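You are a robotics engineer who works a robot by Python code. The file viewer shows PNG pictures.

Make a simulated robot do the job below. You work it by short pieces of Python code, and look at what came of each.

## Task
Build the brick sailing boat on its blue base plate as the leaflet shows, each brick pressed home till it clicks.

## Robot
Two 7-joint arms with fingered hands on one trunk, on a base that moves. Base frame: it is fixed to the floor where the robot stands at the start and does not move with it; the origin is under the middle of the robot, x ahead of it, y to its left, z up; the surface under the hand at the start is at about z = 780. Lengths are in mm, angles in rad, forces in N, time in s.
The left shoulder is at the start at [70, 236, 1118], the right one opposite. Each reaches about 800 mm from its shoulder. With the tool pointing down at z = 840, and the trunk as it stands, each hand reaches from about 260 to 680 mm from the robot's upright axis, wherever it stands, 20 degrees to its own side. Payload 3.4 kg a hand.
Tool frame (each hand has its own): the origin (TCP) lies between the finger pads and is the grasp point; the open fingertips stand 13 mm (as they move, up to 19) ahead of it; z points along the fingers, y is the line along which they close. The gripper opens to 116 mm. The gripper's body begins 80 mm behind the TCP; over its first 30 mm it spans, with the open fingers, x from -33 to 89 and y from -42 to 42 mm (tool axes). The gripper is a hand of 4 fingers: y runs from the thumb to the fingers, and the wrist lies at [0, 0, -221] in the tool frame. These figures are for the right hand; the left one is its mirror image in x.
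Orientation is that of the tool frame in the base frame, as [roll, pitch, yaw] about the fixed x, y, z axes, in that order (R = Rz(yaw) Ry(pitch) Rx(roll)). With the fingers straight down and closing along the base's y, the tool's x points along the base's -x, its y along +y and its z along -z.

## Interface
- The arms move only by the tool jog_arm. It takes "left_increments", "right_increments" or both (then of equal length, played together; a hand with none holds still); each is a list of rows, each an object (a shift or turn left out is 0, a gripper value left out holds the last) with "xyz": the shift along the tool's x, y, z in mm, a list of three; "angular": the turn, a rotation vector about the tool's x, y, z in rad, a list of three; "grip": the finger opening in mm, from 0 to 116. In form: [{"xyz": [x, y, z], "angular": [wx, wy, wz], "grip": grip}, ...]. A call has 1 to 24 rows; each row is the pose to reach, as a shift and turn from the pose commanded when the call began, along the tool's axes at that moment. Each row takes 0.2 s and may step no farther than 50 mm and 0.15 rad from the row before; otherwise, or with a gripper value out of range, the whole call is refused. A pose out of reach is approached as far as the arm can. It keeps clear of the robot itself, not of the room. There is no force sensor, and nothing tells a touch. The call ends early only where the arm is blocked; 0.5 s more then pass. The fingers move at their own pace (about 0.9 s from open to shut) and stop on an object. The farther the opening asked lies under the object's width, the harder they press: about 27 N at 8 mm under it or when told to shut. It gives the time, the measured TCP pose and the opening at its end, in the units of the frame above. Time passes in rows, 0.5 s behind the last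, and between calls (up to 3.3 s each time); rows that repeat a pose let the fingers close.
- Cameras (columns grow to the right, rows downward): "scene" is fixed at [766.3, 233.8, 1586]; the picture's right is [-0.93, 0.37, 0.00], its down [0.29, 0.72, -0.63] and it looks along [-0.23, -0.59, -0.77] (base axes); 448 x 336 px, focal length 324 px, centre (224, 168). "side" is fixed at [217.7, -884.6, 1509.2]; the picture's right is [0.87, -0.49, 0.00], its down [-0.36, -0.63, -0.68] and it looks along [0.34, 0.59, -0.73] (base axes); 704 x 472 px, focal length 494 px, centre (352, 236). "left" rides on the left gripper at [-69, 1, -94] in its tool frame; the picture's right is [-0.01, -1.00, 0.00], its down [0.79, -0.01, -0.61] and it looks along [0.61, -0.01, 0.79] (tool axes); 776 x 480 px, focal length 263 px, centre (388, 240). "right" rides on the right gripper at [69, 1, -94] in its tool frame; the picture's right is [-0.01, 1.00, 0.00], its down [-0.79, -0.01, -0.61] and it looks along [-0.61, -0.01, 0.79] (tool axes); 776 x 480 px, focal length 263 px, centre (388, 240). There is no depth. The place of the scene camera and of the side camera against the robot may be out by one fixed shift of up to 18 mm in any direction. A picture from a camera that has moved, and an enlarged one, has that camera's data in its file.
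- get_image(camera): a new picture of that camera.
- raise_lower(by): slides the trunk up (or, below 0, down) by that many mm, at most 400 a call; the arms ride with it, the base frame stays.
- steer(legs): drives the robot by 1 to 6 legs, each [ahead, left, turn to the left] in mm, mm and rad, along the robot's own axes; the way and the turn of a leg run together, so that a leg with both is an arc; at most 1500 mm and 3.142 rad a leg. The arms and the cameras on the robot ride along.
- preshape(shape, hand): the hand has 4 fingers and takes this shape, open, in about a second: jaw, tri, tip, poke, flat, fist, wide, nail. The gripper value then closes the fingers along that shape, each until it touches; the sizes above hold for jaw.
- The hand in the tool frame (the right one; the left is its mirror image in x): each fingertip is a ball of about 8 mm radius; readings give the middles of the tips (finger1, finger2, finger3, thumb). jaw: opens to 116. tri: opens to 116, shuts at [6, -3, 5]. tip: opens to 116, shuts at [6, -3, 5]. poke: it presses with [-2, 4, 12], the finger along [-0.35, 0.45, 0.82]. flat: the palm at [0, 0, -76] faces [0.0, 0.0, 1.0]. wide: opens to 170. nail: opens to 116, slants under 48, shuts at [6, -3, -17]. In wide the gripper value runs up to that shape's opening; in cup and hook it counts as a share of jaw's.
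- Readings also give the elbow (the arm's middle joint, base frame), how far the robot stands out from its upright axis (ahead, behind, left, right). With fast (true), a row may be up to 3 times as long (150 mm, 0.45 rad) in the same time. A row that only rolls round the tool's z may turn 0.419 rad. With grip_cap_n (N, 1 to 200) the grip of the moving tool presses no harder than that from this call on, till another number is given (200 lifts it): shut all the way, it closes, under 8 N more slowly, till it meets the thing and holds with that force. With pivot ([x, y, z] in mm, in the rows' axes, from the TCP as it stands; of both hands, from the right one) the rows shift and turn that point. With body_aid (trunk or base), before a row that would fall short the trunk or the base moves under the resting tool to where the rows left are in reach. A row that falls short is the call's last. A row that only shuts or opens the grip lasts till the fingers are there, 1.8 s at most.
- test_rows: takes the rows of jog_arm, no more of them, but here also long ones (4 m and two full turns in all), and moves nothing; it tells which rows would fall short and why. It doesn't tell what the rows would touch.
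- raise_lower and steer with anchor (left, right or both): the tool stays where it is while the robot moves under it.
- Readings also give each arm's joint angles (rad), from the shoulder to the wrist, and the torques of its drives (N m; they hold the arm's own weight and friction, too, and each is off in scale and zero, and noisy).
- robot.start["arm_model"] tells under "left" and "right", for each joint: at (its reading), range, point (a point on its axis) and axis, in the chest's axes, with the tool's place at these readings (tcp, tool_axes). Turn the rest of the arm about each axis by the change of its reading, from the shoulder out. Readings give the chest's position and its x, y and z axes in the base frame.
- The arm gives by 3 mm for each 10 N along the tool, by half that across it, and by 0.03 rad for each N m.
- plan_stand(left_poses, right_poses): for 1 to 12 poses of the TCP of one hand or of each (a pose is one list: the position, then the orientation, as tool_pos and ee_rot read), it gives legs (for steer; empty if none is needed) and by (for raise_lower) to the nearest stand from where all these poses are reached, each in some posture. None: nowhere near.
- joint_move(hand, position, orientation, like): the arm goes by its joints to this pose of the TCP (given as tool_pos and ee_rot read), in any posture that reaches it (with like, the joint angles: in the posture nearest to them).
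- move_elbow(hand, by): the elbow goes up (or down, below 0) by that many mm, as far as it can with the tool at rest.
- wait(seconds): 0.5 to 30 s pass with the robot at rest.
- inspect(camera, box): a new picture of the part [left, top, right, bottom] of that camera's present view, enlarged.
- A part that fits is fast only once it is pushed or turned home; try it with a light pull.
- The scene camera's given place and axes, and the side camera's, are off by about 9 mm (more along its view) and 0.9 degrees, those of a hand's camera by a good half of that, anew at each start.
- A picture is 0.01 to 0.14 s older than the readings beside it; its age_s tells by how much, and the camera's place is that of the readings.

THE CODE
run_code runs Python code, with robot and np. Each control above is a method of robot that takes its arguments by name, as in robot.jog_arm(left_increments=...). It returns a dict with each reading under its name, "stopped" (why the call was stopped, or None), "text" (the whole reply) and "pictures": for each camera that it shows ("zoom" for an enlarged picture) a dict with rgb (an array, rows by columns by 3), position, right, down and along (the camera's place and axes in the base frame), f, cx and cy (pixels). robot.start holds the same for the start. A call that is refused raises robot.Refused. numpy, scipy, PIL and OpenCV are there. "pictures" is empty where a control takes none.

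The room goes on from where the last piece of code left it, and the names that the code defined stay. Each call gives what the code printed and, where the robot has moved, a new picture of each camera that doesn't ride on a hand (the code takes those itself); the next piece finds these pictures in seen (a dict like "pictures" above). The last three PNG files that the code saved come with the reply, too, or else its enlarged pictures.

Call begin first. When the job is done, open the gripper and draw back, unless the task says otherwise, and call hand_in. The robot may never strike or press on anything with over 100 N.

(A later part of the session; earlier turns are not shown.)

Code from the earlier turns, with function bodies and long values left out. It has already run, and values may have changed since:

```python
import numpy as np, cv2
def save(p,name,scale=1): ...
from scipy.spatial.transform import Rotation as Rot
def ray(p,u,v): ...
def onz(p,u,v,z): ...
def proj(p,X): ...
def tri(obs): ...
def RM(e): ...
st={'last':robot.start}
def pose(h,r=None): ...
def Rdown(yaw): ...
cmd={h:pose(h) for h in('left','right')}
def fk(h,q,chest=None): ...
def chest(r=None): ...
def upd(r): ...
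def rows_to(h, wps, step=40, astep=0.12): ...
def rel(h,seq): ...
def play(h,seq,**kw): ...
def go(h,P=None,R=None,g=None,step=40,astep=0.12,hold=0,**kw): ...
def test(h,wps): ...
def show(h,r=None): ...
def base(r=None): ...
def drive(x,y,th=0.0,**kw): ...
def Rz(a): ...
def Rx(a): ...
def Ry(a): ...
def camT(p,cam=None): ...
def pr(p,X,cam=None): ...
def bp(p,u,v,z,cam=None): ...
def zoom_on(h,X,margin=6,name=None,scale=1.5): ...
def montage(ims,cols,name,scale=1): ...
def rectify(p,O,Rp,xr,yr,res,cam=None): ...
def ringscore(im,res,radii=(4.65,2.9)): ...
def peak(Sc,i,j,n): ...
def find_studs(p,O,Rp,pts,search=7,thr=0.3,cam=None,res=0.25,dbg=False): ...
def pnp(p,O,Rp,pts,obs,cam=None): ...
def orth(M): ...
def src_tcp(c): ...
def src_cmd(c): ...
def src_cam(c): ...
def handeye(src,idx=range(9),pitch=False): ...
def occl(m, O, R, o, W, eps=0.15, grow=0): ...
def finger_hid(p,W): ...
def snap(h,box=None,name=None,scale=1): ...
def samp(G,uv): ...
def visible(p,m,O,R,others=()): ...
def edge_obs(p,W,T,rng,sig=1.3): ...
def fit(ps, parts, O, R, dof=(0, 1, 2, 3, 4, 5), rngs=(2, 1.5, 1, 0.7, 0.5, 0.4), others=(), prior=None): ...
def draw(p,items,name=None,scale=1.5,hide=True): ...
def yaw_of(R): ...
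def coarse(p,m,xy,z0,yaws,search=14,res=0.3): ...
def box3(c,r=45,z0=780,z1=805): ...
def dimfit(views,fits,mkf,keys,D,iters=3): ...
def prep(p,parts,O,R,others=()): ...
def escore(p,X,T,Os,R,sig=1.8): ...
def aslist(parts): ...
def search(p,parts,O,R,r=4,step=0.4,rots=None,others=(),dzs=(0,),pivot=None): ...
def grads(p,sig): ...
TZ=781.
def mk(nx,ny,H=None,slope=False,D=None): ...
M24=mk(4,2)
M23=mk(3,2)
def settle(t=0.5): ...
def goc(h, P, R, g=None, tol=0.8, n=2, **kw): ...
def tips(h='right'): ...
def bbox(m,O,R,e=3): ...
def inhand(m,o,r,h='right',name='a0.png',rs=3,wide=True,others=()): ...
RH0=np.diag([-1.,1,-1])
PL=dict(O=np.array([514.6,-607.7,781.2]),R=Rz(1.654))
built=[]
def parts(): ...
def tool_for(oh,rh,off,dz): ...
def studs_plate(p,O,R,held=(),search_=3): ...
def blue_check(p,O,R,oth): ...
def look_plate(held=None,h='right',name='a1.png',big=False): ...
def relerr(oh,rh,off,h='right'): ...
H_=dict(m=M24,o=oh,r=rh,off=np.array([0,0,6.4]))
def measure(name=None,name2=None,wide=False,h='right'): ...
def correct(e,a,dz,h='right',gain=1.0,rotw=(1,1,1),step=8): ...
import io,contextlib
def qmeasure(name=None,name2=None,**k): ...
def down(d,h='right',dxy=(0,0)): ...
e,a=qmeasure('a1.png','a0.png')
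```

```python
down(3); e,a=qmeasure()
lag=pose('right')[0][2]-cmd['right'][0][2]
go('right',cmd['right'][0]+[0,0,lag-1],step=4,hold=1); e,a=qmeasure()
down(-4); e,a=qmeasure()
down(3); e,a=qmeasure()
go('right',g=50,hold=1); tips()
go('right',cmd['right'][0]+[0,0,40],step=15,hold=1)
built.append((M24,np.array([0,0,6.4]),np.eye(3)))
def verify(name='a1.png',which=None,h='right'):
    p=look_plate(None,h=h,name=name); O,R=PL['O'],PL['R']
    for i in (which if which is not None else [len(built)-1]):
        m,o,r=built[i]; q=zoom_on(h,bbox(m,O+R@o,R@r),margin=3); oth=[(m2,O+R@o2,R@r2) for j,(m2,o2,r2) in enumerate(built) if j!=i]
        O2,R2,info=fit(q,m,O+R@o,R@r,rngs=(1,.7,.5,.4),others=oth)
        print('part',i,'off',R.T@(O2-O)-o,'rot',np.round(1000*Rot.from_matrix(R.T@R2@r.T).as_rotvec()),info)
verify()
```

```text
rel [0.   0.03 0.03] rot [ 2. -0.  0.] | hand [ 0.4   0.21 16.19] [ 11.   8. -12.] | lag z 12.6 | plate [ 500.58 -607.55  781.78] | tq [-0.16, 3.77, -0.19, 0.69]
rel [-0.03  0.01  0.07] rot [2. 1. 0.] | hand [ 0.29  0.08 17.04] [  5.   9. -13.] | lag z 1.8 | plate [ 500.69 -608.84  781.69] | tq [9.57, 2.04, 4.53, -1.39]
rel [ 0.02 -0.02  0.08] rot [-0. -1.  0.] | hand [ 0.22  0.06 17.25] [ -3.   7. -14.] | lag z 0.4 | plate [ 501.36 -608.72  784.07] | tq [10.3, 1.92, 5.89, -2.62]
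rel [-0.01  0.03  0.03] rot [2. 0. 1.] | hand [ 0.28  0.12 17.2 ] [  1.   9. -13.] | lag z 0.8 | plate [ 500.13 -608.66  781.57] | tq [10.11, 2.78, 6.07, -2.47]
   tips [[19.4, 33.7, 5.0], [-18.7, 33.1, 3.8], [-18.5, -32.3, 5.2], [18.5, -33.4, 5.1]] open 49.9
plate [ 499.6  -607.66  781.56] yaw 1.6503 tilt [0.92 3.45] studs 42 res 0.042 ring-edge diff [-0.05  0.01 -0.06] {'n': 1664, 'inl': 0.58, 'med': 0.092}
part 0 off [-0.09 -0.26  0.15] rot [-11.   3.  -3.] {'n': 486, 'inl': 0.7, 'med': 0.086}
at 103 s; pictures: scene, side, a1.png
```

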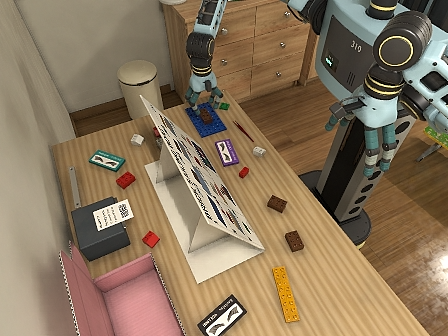

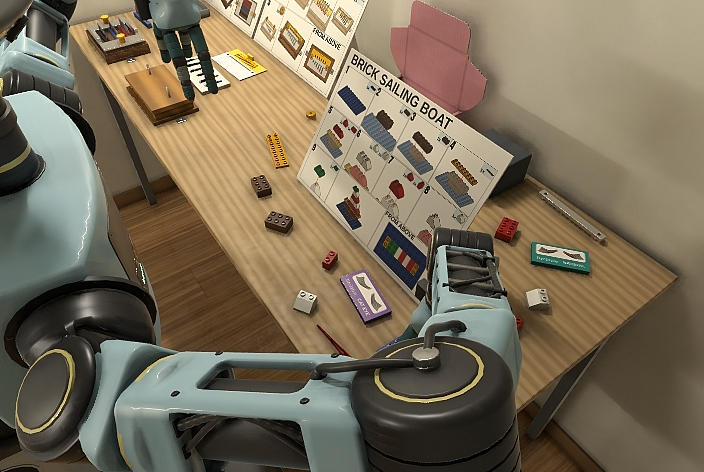

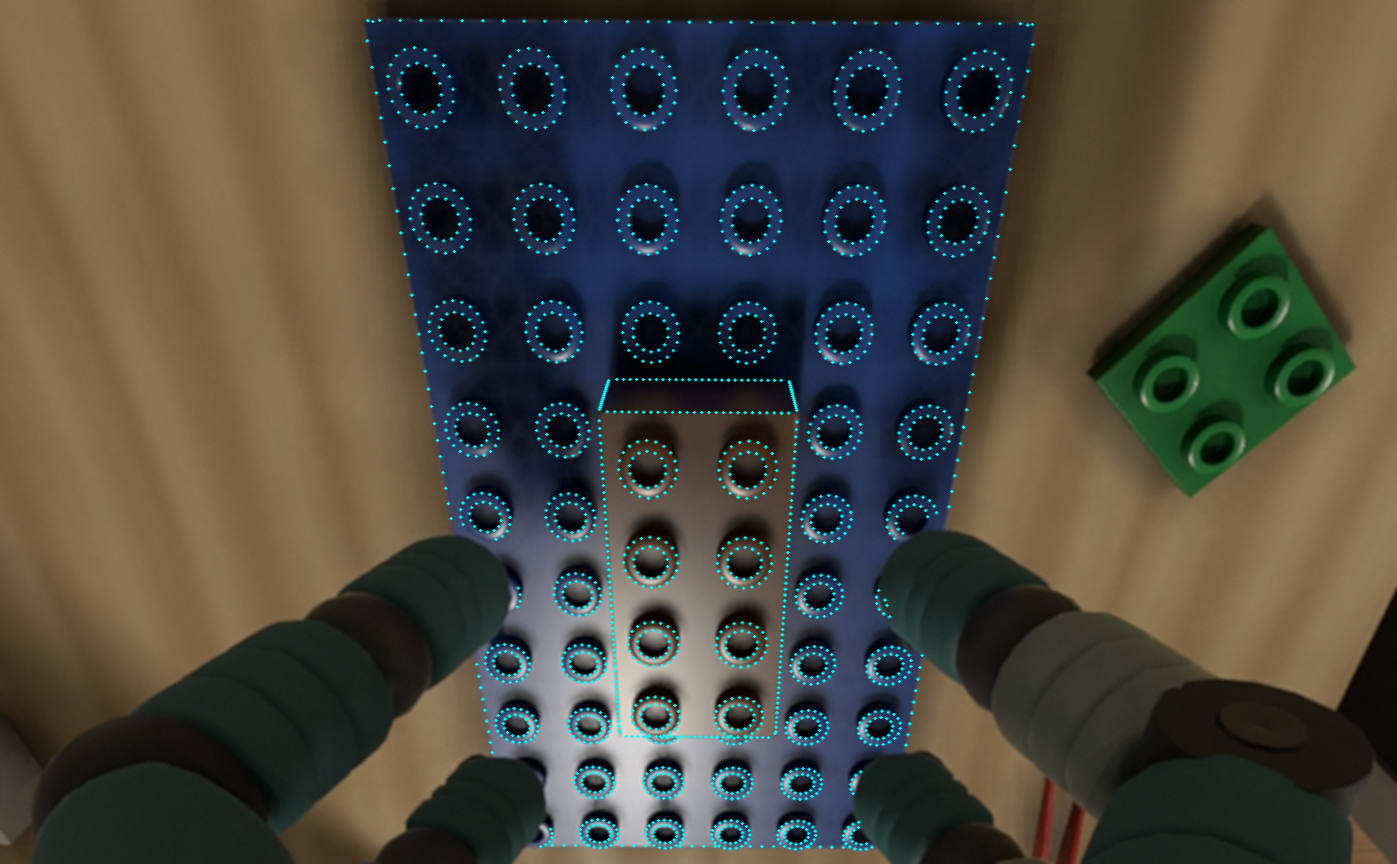

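```python
def wrap(a): return (a+np.pi)%(2*np.pi)-np.pi
def locate(m,xy,name='a0.png',h='right',r=14,yaws=None):
    p=zoom_on(h,box3(xy,max(m['a'],m['b'])+r),margin=0)
    if yaws is None: yaws=np.arange(-np.pi,np.pi,0.03) if m['slope'] else np.arange(-np.pi/2,np.pi/2,0.03)
    v,O,y=coarse(p,m,xy,TZ,yaws,search=r); cands=[(O,Rz(y))]
    if m['slope']: cands.append((O+Rz(y)@[-16,0,0],Rz(y+np.pi)))
    out=[search(p,m,O,R,r=2,rots=[Rz(a) for a in(-.06,-.03,0,.03,.06)]) for O,R in cands]
    O,R,s=max(out,key=lambda t:t[2])
    O,R,info=fit(p,m,O,R,dof=(0,1,2,5),rngs=(1,.8,.6,.4,.4)); print('found',O,'yaw %.3f'%yaw_of(R),'ring %.2f'%v,[o[2] for o in out],info)
    if name: draw(p,[(m,O,R)],name,1.3)
    return O,yaw_of(R)
def approach(m,O,y,oh,g=52,h='right',name='a0.png',up=28):
    # oh: wanted brick origin in the tool frame; the brick's x points away from the camera
    Rt=Rz(y)@RH0.T; oh=np.array(oh,float)
    goc(h,O-Rt@oh+[0,0,up],Rt,g=g)
    for dz in (9,0):
        P,Rm=pose(h); p=zoom_on(h,bbox(m,O,Rz(y),6),margin=3)
        O,R,s=search(p,m,O,Rz(y),r=3); O,R,info=fit(p,m,O,R,dof=(0,1,2,5),rngs=(.8,.6,.4)); y=yaw_of(R)
        Rw=Rz(y)@RH0.T; dR=Rz(wrap(yaw_of(Rw)-yaw_of(Rm)))
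        r=go(h,cmd[h][0]+(O-Rw@oh+[0,0,dz]-P),dR@cmd[h][1],step=10,hold=1)
    P,Rm=pose(h); p=zoom_on(h,bbox(m,O,Rz(y),22),margin=3)
    O,R,s=search(p,m,O,Rz(y),r=2); O,R,info=fit(p,m,O,R,dof=(0,1,2,5),rngs=(.8,.6,.4))
    o=Rm.T@(O-P); print('brick in tool',o,'rot',np.round(1000*Rot.from_matrix(RH0.T@Rm.T@R).as_rotvec()),info)
    if name: draw(p,[(m,O,R)],name,1.3)
    return o,Rm.T@R
def grab(m,o,r,off,h='right',g=23,lift=40,name='a1.png',pre=38):
    go(h,g=pre); go(h,g=g,hold=2); tips(h)
    go(h,cmd[h][0]+[0,0,lift],step=10,hold=1)
    o,r,_=inhand(m,o*[1,0,1]-[0,0,0.8],r,h=h,name=name)
    H_.update(m=m,o=o,r=r,off=np.array(off,float))
go('right',[470,-600,900],Rdown(-np.pi+0.3),g=70)
drive(30,10)
goc('right',[425,-189,850],Rdown(-np.pi)); show('right')
O,y=locate(M23,(432,-189))
```

```text
base [27.3 11.2 -0. ]
right P [ 424.  -189.5  849.9] e [3.14, -0.001, -3.139] open 69.6 dP(meas-cmd) [ 0.38 -0.7  -0.8 ] dR mrad [1.59 1.   2.59] 
   q [-0.859, 2.424, 0.607, 2.128, 1.843, -0.946, -0.51] elb [274.5, -400.1, 1242.7]
found [ 424.24 -189.21  781.11] yaw -0.904 ring 0.65 [0.645] {'n': 450, 'inl': 0.78, 'med': 0.058}
at 111 s; pictures: scene, side, a0.png
```

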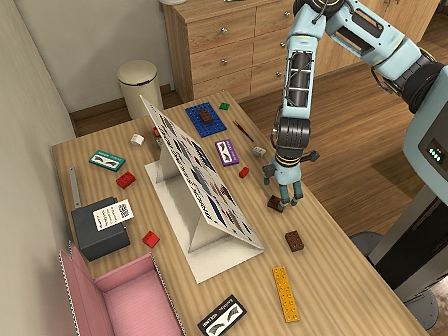

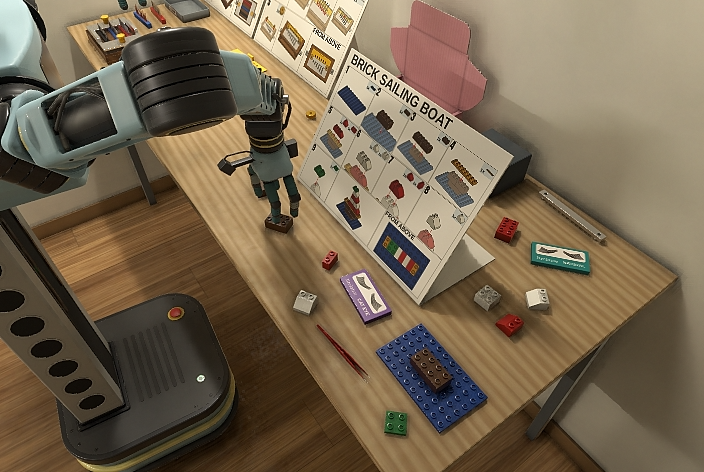

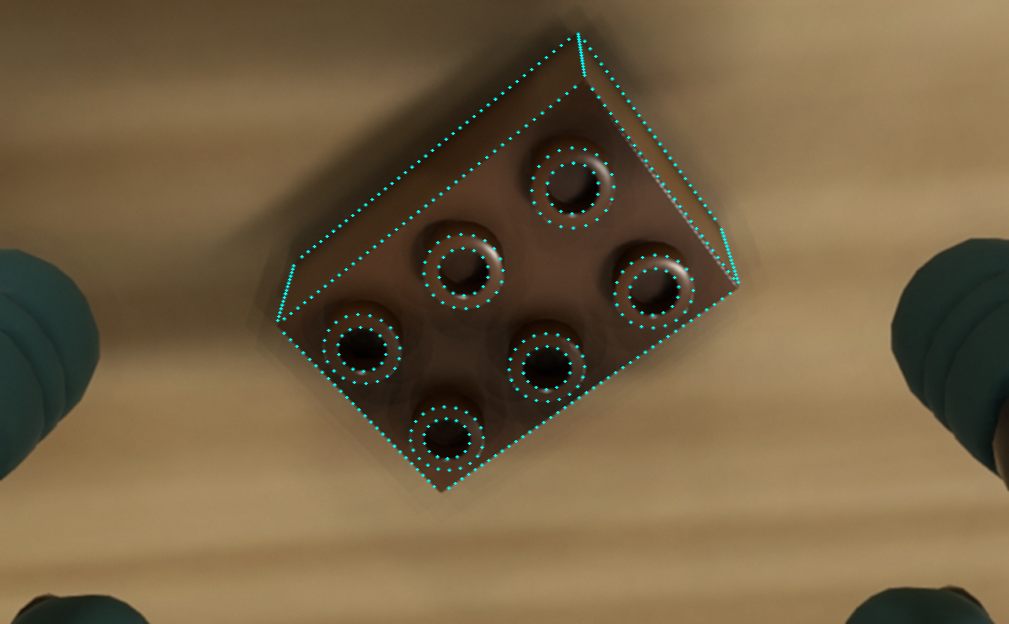

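```python
o,r=approach(M23,O,y,[0,0,16.5]); show('right')
if abs(o[0])<1.5 and abs(o[1])<2: grab(M23,o,r,[24,0,25.6])
```

```text
brick in tool [-0.27  0.25 16.23] rot [-1.  0.  5.] {'n': 384, 'inl': 0.84, 'med': 0.065}
right P [ 423.8 -188.3  798.6] e [3.141, 0.0, 2.233] open 51.9 dP(meas-cmd) [-0.04 -0.55  1.46] dR mrad [ 0.37 -0.47 -4.9 ] 
   q [-1.023, 2.461, 0.6, 2.08, 1.702, -0.86, 0.476] elb [302.4, -387.4, 1215.9]
   tips [[19.3, 21.3, 3.7], [-18.8, 21.4, 4.5], [-19.0, -20.4, 4.3], [19.2, -20.3, 3.4]] open 28.1
in hand [-0.72 -0.21 15.04] tilt/yaw mrad [-16.12   5.78  -3.9 ] {'n': 339, 'inl': 0.94, 'med': 0.03}
at 120 s; pictures: scene, side, a0.png, a1.png
```

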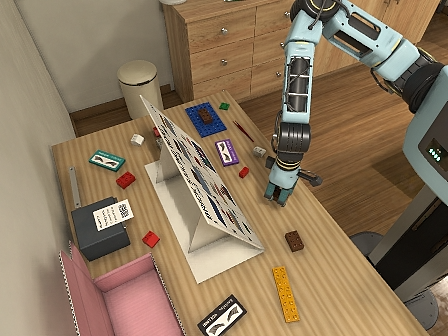

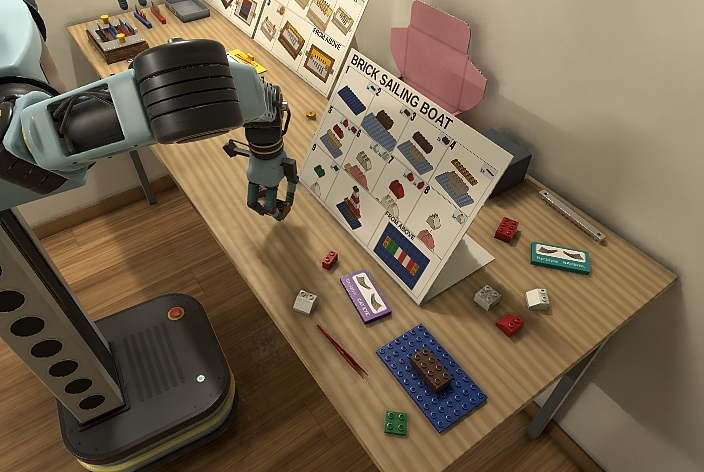

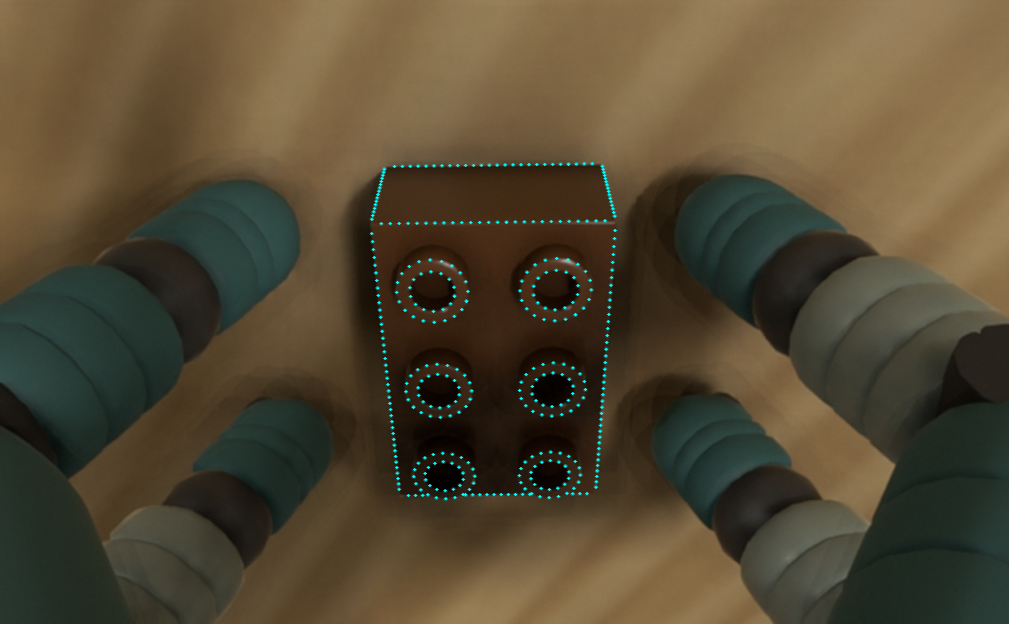

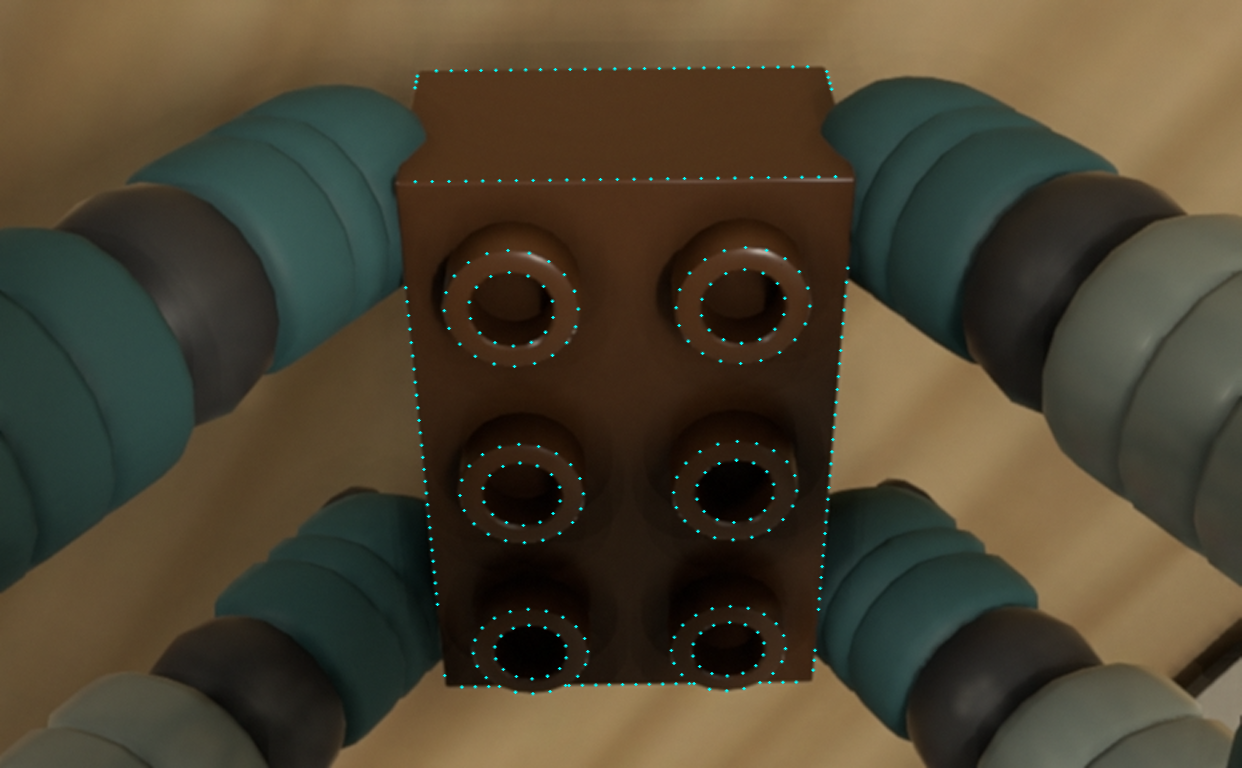

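```python
def to_plate(dz=45,zc=930,bx=40,by=-385,h='right'):
    b=base()
    if abs(b[0]-bx)>25 or abs(b[1]-by)>25 or abs(b[2])>0.05:
        go(h,[b[0]+380,b[1]-230,zc],Rdown(-np.pi+0.5)); drive(bx,by)
    P,Rt=tool_for(H_['o'],H_['r'],H_['off'],dz)
    if np.hypot(*(cmd[h][0]-P)[:2])>30: go(h,[P[0],P[1],max(zc,P[2])],Rt)
    goc(h,P,Rt); show(h)
    H_['o'],H_['r'],_=inhand(H_['m'],H_['o'],H_['r'],h=h,name='a0.png')
    look_plate((H_['m'],H_['o'],H_['r']),h=h,big=True,name='a1.png')
    return relerr(H_['o'],H_['r'],H_['off'],h)
def descend(e,a,levels=(22,15,11,8.5,7,6,5.2),rotw=(1,1,1),bias=(0,0)):
    b=np.array([bias[0],bias[1],0])
    for i,dz in enumerate(levels):
        g=1.0 if i<2 else 0.7
        correct(e-b,a*(abs(a)>0.006)*(1 if dz>7 else 0.5),dz,gain=g,rotw=rotw); e,a=qmeasure()
    return e,a
e,a=to_plate()
```

```text
base [  45.9  -388.2     0.01]
right P [ 497.  -583.1  865.3] e [3.122, 0.002, -1.493] open 28.0 dP(meas-cmd) [-1.05 -0.52 -1.4 ] dR mrad [-0.63  2.23 -5.56] 
   q [-1.059, 2.4, 0.855, 1.873, 1.862, -1.152, -2.286] elb [311.9, -794.9, 1205.8]
in hand [-0.84 -0.34 15.1 ] tilt/yaw mrad [-1.41  2.6  -2.97] {'n': 342, 'inl': 0.79, 'med': 0.079}
plate [ 498.89 -607.66  780.41] yaw 1.6488 tilt [ 1.49 -0.11] studs 26 res 0.045 ring-edge diff [ 0.01 -0.02 -0.07] {'n': 1085, 'inl': 0.58, 'med': 0.101}
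  REL pos [ 1.52  0.02 44.18] rot mrad [16.71  0.86 -3.18]
at 130 s; pictures: scene, side, a0.png, a1.png
```

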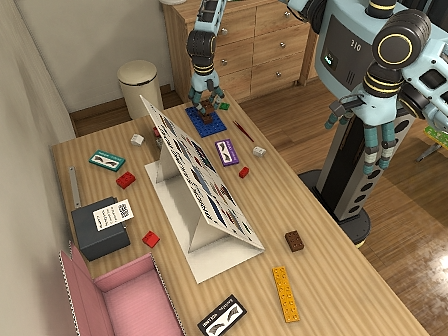

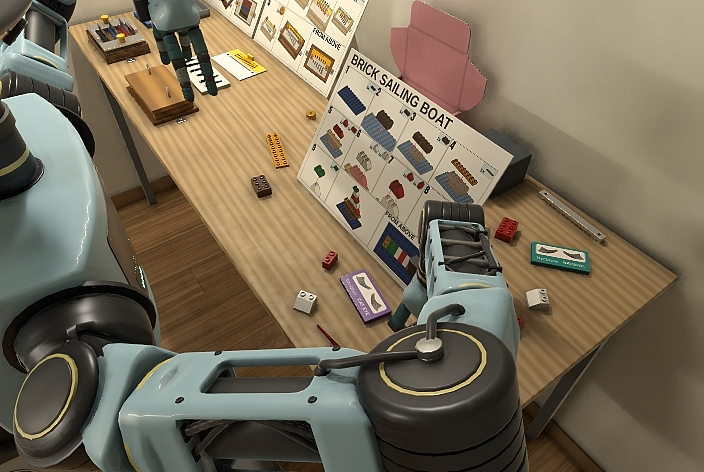

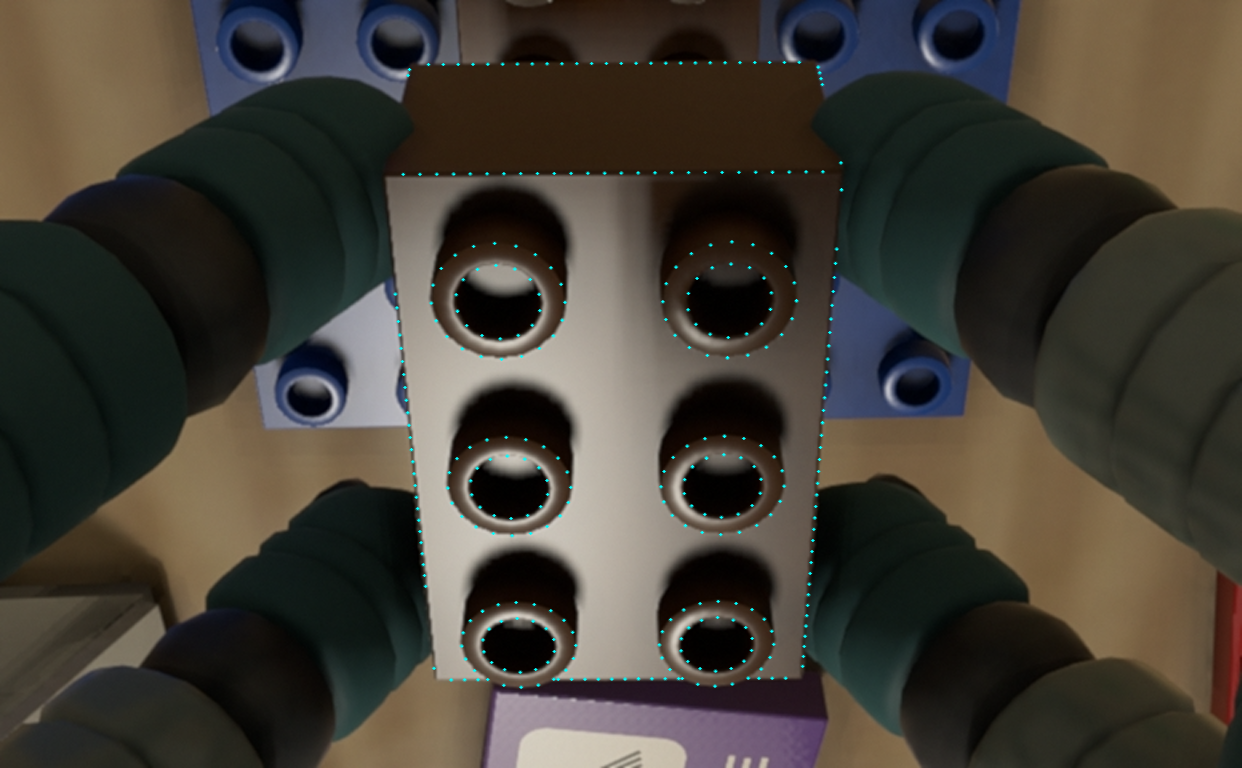

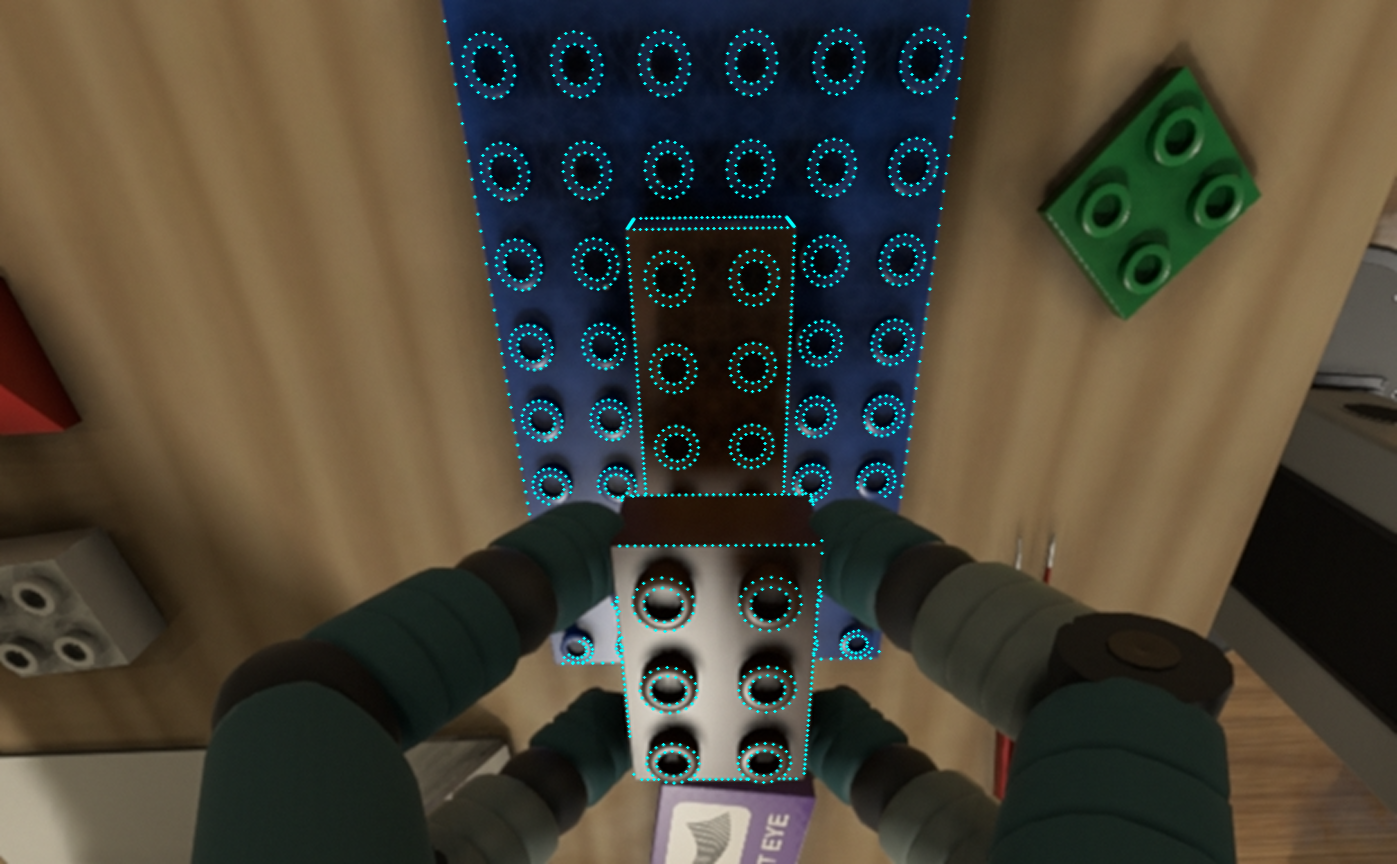

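```python
e,a=descend(e,a)
def lagz(h='right'): return pose(h)[0][2]-cmd[h][0][2]
def engage(e,a,n=6):
    st['lag0']=lagz()
    for i in range(n):
        if e[2]<3.75 and np.hypot(*e[:2])<0.45: break
        touching=e[2]<4.6 and lagz()-st['lag0']>1.2
        down(0.0 if touching else 1.0,dxy=-e[:2]*0.8); e,a=qmeasure()
    return e,a
e,a=engage(e,a); e,a=qmeasure('a1.png')
```

```text
rel [-0.44  0.41 23.72] rot [4. 0. 6.] | hand [-0.63 -0.32 14.96] [-1.  7. -2.] | lag z 1.3 | plate [ 499.59 -607.61  781.59] | tq [10.31, 1.77, 5.7, -2.2]
rel [ 0.27 -0.62 13.77] rot [-4.  4. -3.] | hand [-0.59 -0.35 14.94] [-1.  8. -2.] | lag z 0.2 | plate [ 499.83 -608.61  781.7 ] | tq [10.46, 1.59, 5.89, -2.01]
rel [-0.97  0.64 11.83] rot [-2.  3. -2.] | hand [-0.58 -0.34 14.94] [-1.  8. -2.] | lag z 1.2 | plate [ 499.14 -608.41  781.87] | tq [10.45, 1.57, 5.83, -2.07]
rel [-0.35  0.31  7.36] rot [-1.  5. -3.] | hand [-0.6  -0.34 14.96] [-1.  8. -2.] | lag z -1.2 | plate [ 500.13 -609.47  780.62] | tq [10.31, 2.44, 6.12, -2.54]
rel [-0.36  0.51  7.84] rot [-0.  5. -3.] | hand [-0.63 -0.33 14.98] [-0.  7. -3.] | lag z -0.3 | plate [ 500.06 -609.41  780.56] | tq [10.83, 1.69, 6.16, -2.31]
rel [-0.15  0.06  6.05] rot [ 0.  7. -3.] | hand [-0.62 -0.33 14.98] [ 0.  8. -2.] | lag z 0.2 | plate [ 499.73 -607.11  781.02] | tq [10.37, 1.59, 6.04, -2.52]
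rel [ 0.39 -0.26  4.46] rot [ 1.  7. -1.] | hand [-0.63 -0.51 14.93] [ 3.  8. -1.] | lag z -0.4 | plate [ 499.48 -609.95  781.21] | tq [10.55, 1.95, 6.0, -2.12]
rel [0.22 0.22 3.86] rot [ 3.  8. -1.] | hand [-0.65 -0.48 14.99] [ 4.  9. -1.] | lag z -0.8 | plate [ 500.43 -607.26  780.33] | tq [10.3, 1.56, 5.84, -2.0]
rel [-0.19  0.12  3.42] rot [ 2.  9. -0.] | hand [-0.59 -0.46 14.84] [ 4. 10. -1.] | lag z -0.0 | plate [ 499.67 -607.19  780.74] | tq [9.7, 2.4, 5.88, -2.43]
rel [-0.2   0.12  3.39] rot [ 2. 10. -1.] | hand [-0.6  -0.45 14.87] [ 5. 12. -1.] | lag z -0.0 | plate [ 499.64 -607.19  780.77] | tq [9.7, 2.4, 5.88, -2.43]
at 137 s; pictures: scene, side, a1.png
```

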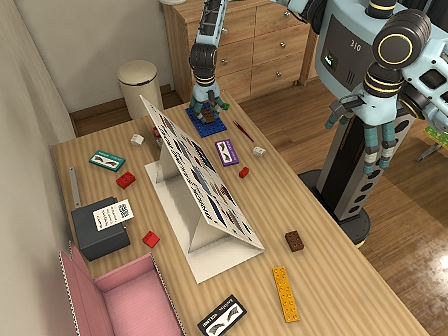

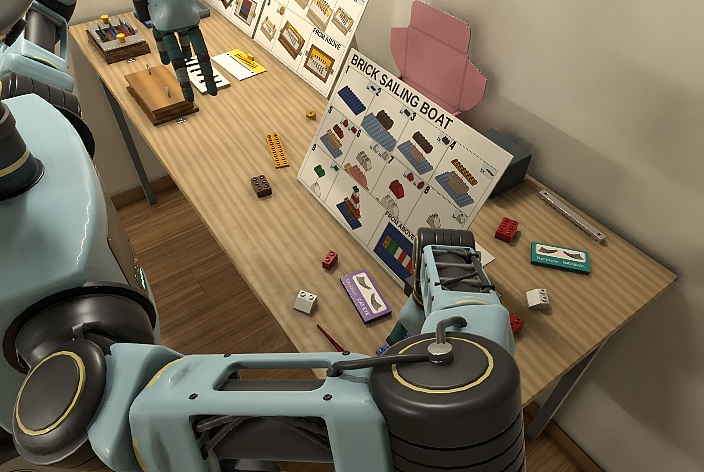

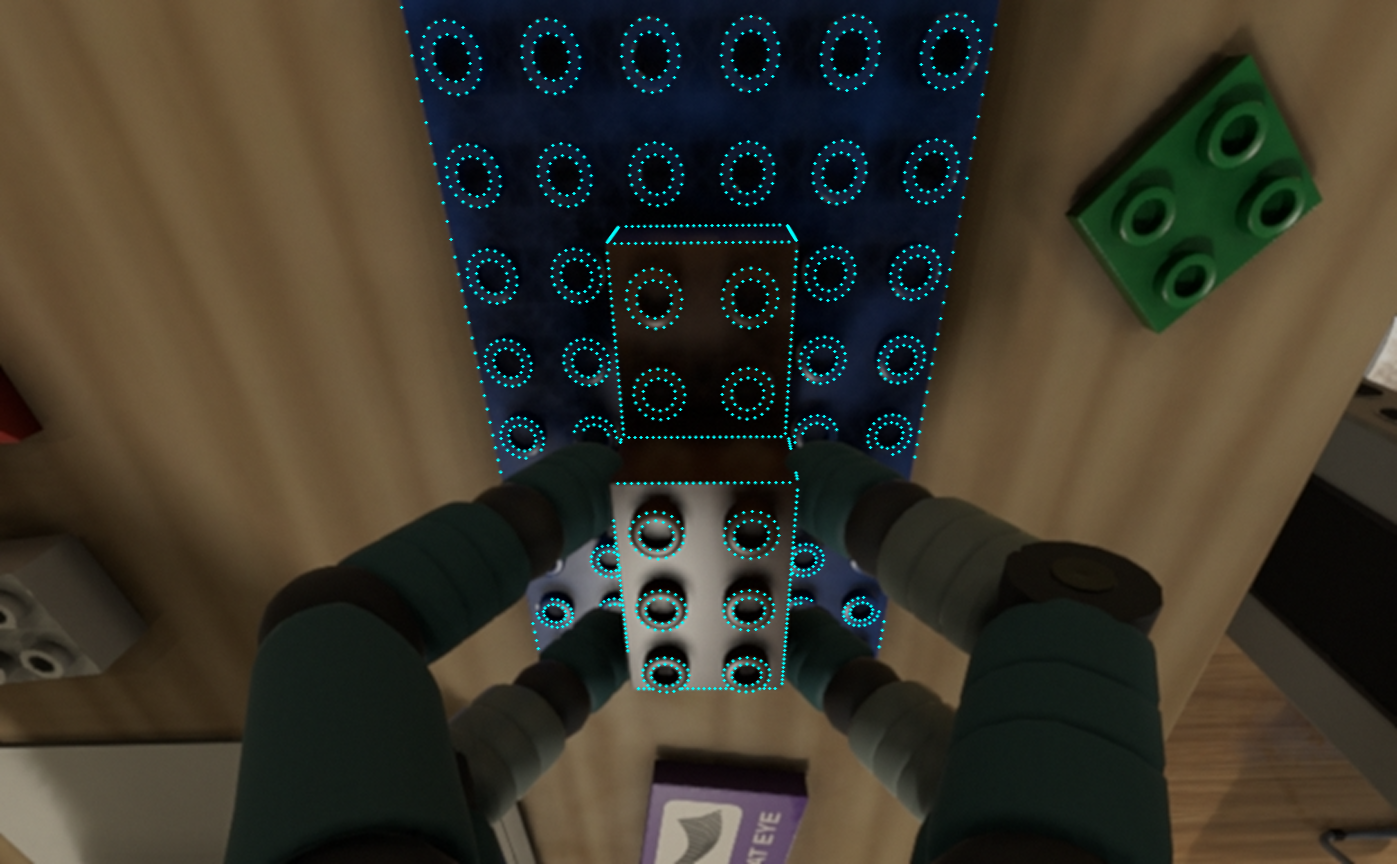

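```python
def press(maxlag=11,extra=2.5,step=2,n=9,minz=10):
    for i in range(n):
        down(step); e,a=qmeasure()
        if e[2]<0.45 or lagz()-st['lag0']>maxlag or H_['o'][2]<minz or abs(a).max()>0.08 or np.hypot(*e[:2])>1.2: break
    if e[2]<0.7 and extra: down(extra); e,a=qmeasure()
    return e,a
def release(h='right',g=48,up=45):
    go(h,cmd[h][0]+[0,0,max(0,lagz(h)-st['lag0']-1.5)],step=4,hold=1); e,a=qmeasure()
    go(h,g=g,hold=1); tips(h)
    go(h,cmd[h][0]+[0,0,up],step=12,hold=1)
    built.append((H_['m'],H_['off'].copy(),np.eye(3))); verify()
e,a=press(); e,a=qmeasure('a1.png')
```

```text
rel [-0.24  0.05  3.25] rot [ 4. 11. -0.] | hand [-0.61 -0.45 14.74] [ 5. 13. -1.] | lag z 1.7 | plate [ 499.9  -607.06  780.73] | tq [8.9, 2.4, 4.78, -2.75]
rel [-0.17  0.09  2.93] rot [ 3. 15. -1.] | hand [-0.61 -0.38 14.65] [ 7. 15. -1.] | lag z 4.7 | plate [ 501.23 -606.69  782.11] | tq [8.32, 2.41, 4.37, -2.86]
rel [-0.04  0.08  1.12] rot [ 7. 15. -2.] | hand [-0.73 -0.3  14.65] [10. 15. -2.] | lag z 4.6 | plate [ 500.22 -606.93  781.84] | tq [8.48, 2.08, 3.87, -2.36]
rel [ 0.02  0.03 -0.  ] rot [ 5.  2. -2.] | hand [-0.84 -0.71 14.41] [ 6.  9. -1.] | lag z 4.2 | plate [ 500.05 -608.43  780.85] | tq [6.95, 1.63, 2.68, -1.3]
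rel [ 0.01  0.07 -0.1 ] rot [ 3.  1. -2.] | hand [-0.74 -0.59 14.  ] [ 8.  9. -1.] | lag z 6.2 | plate [ 499.97 -608.35  780.87] | tq [4.68, 2.91, 1.89, -0.94]
rel [ 0.06  0.05 -0.16] rot [ 2.  2. -2.] | hand [-0.78 -0.62 14.05] [ 7.  9. -1.] | lag z 6.2 | plate [ 499.96 -608.35  780.87] | tq [4.68, 2.91, 1.89, -0.94]
at 141 s; pictures: scene, side, a1.png
```

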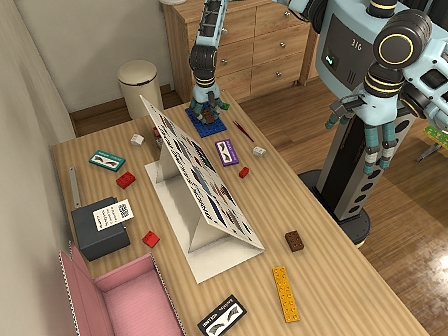

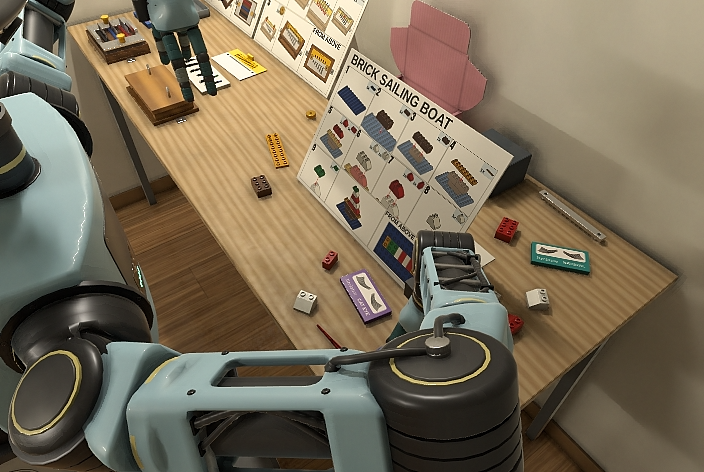

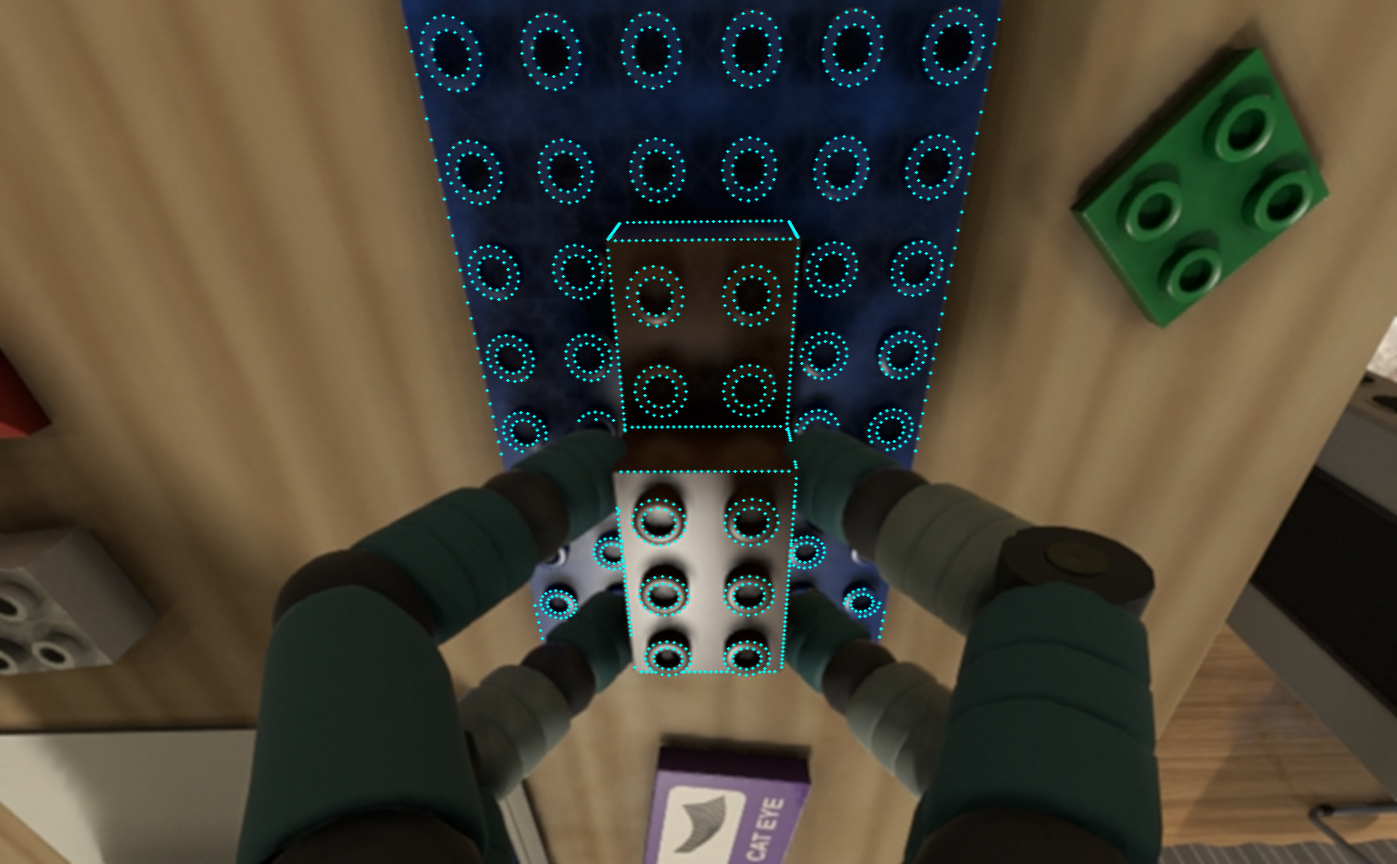

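```python
release()
go('right',[470,-600,920],Rdown(-np.pi+0.3),g=70)
drive(40,130)
goc('right',[430,-66,850],Rdown(-np.pi)); show('right')
O,y=locate(M23,(437,-66))
```

```text
rel [ 0.04  0.07 -0.07] rot [ 4.  2. -3.] | hand [-0.79 -0.61 14.4 ] [ 5.  9. -1.] | lag z 1.6 | plate [ 500.   -608.42  780.93] | tq [8.85, 1.8, 4.43, -1.48]
   tips [[19.6, 32.0, 4.6], [-19.3, 31.7, 5.4], [-18.7, -32.2, 5.1], [19.0, -32.3, 4.3]] open 48.0
plate [ 500.66 -607.95  781.25] yaw 1.6500 tilt [3.99 1.58] studs 32 res 0.046 ring-edge diff [-0.02 -0.   -0.15] {'n': 1458, 'inl': 0.57, 'med': 0.096}
part 1 off [-0.15  0.18  0.1 ] rot [ 9.  5. -1.] {'n': 395, 'inl': 0.8, 'med': 0.073}
base [ 44.1  150.8   -0.01]
right P [430.4 -66.6 850.2] e [-3.139, -0.001, -3.142] open 69.9 dP(meas-cmd) [ 1.91 -1.04  0.16] dR mrad [-2.59  1.   -0.41] 
   q [-0.848, 2.347, 0.586, 2.161, 1.792, -0.977, -0.524] elb [277.4, -271.7, 1234.2]
found [436.53 -69.79 782.67] yaw 1.506 ring 0.63 [0.622] {'n': 408, 'inl': 0.73, 'med': 0.064}
at 153 s; pictures: scene, side, a1.png, a0.png
```

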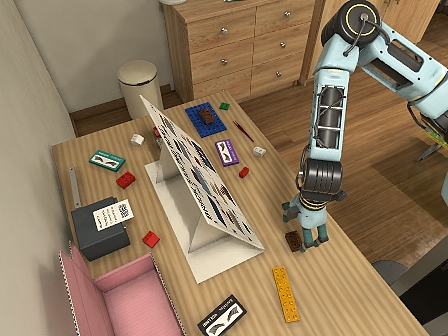

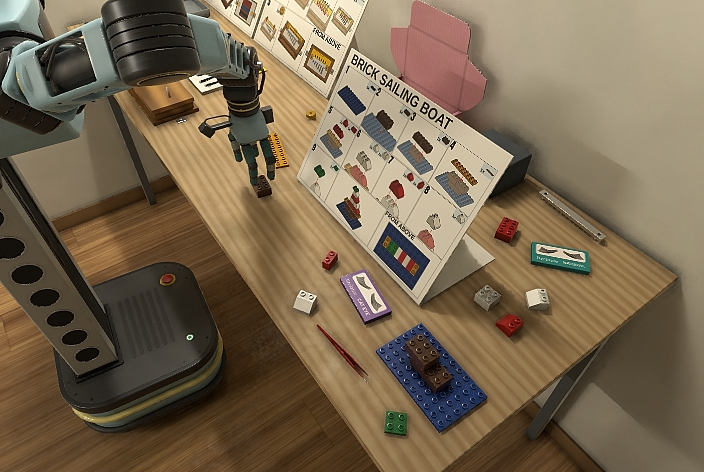

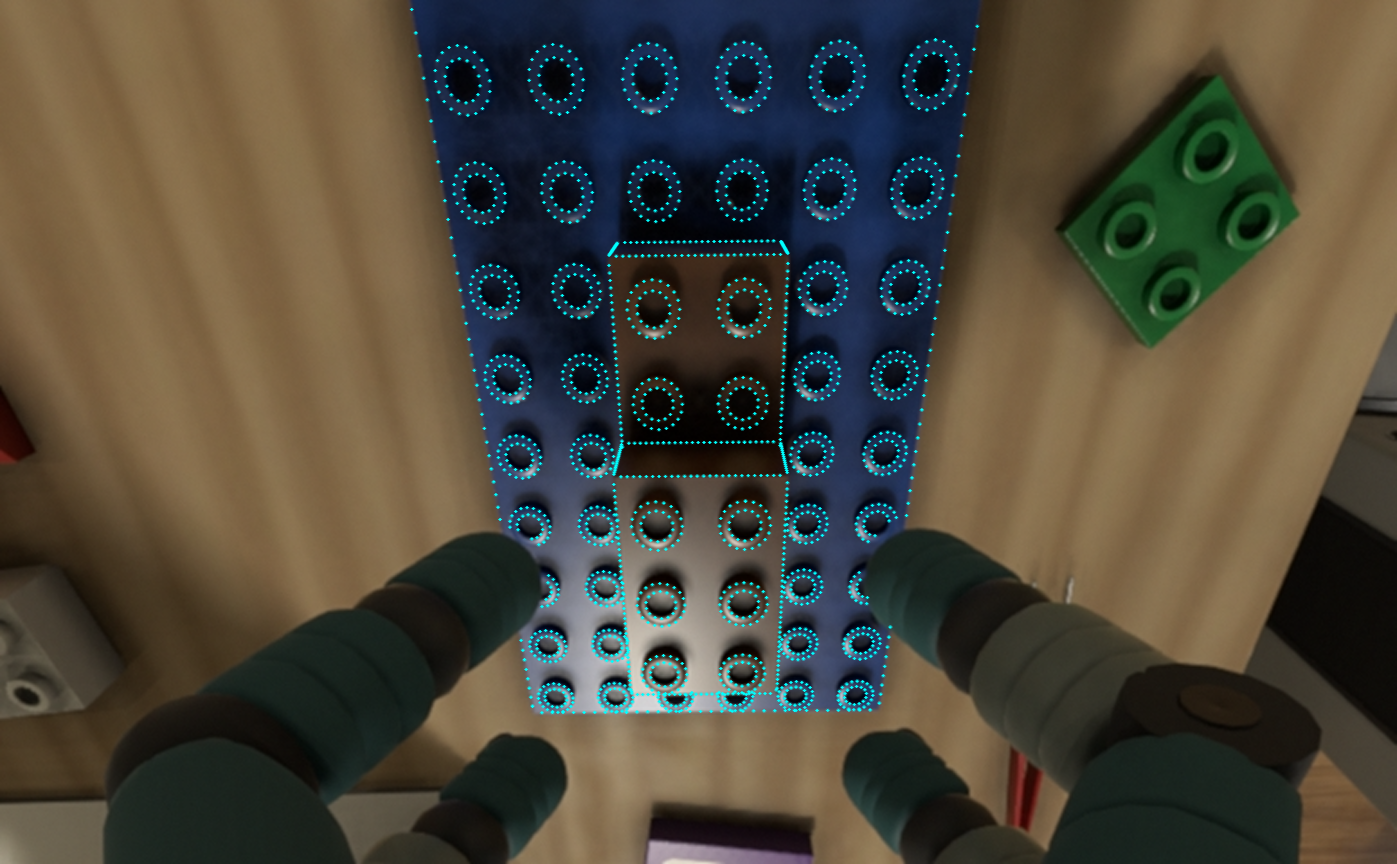

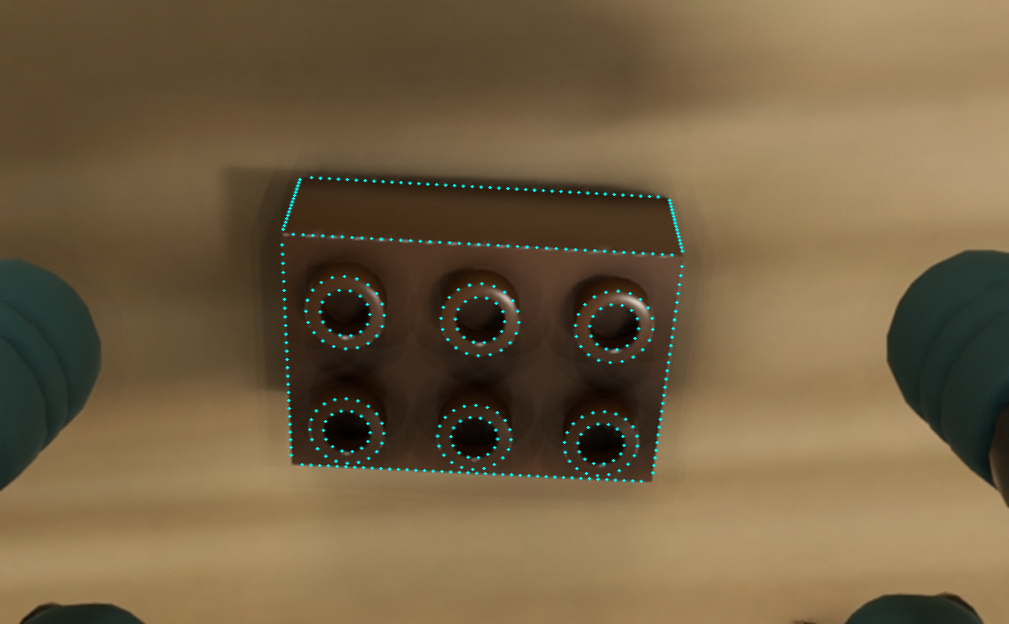

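```python
o,r=approach(M23,O,y,[-1.5,0,17]); show('right')
assert abs(o[0]+1.5)<1.5 and abs(o[1])<2
grab(M23,o,r,[-24,0,25.6],g=25)
e,a=to_plate()
```

```text
brick in tool [-1.77  0.75 18.22] rot [-3. -2. -1.] {'n': 384, 'inl': 0.69, 'med': 0.091}
right P [437.7 -71.1 798.8] e [3.139, -0.002, -1.635] open 52.1 dP(meas-cmd) [ 0.44 -0.9   0.58] dR mrad [-1.83  2.72  0.36] 
   q [-1.042, 2.346, 0.625, 2.086, 1.655, -0.929, -1.997] elb [294.6, -274.7, 1202.8]
   tips [[19.2, 22.2, 4.0], [-19.2, 21.2, 4.1], [-19.2, -20.7, 4.0], [19.1, -19.9, 4.5]] open 28.3
in hand [-1.81 -0.2  16.88] tilt/yaw mrad [-12.15   6.73 -21.16] {'n': 334, 'inl': 0.86, 'med': 0.061}
base [  40.9 -396.6   -0. ]
right P [ 504.3 -634.9  867.6] e [3.127, 0.005, -1.47] open 27.9 dP(meas-cmd) [ 1.   -0.6  -0.52] dR mrad [-0.51 -1.67  0.49] 
   q [-0.997, 2.325, 0.759, 1.843, 1.885, -1.138, -2.443] elb [289.3, -818.2, 1211.3]
in hand [-1.81 -0.38 16.89] tilt/yaw mrad [ -0.94   9.7  -21.72] {'n': 335, 'inl': 0.82, 'med': 0.074}
plate [ 500.38 -608.3   781.11] yaw 1.6501 tilt [0.97 0.6 ] studs 20 res 0.034 ring-edge diff [ 0.   -0.01 -0.04] {'n': 974, 'inl': 0.66, 'med': 0.08}
  REL pos [-0.97 -1.82 44.  ] rot mrad [12.64  4.49 -0.17]
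at 173 s; pictures: scene, side, a0.png, a1.png
```

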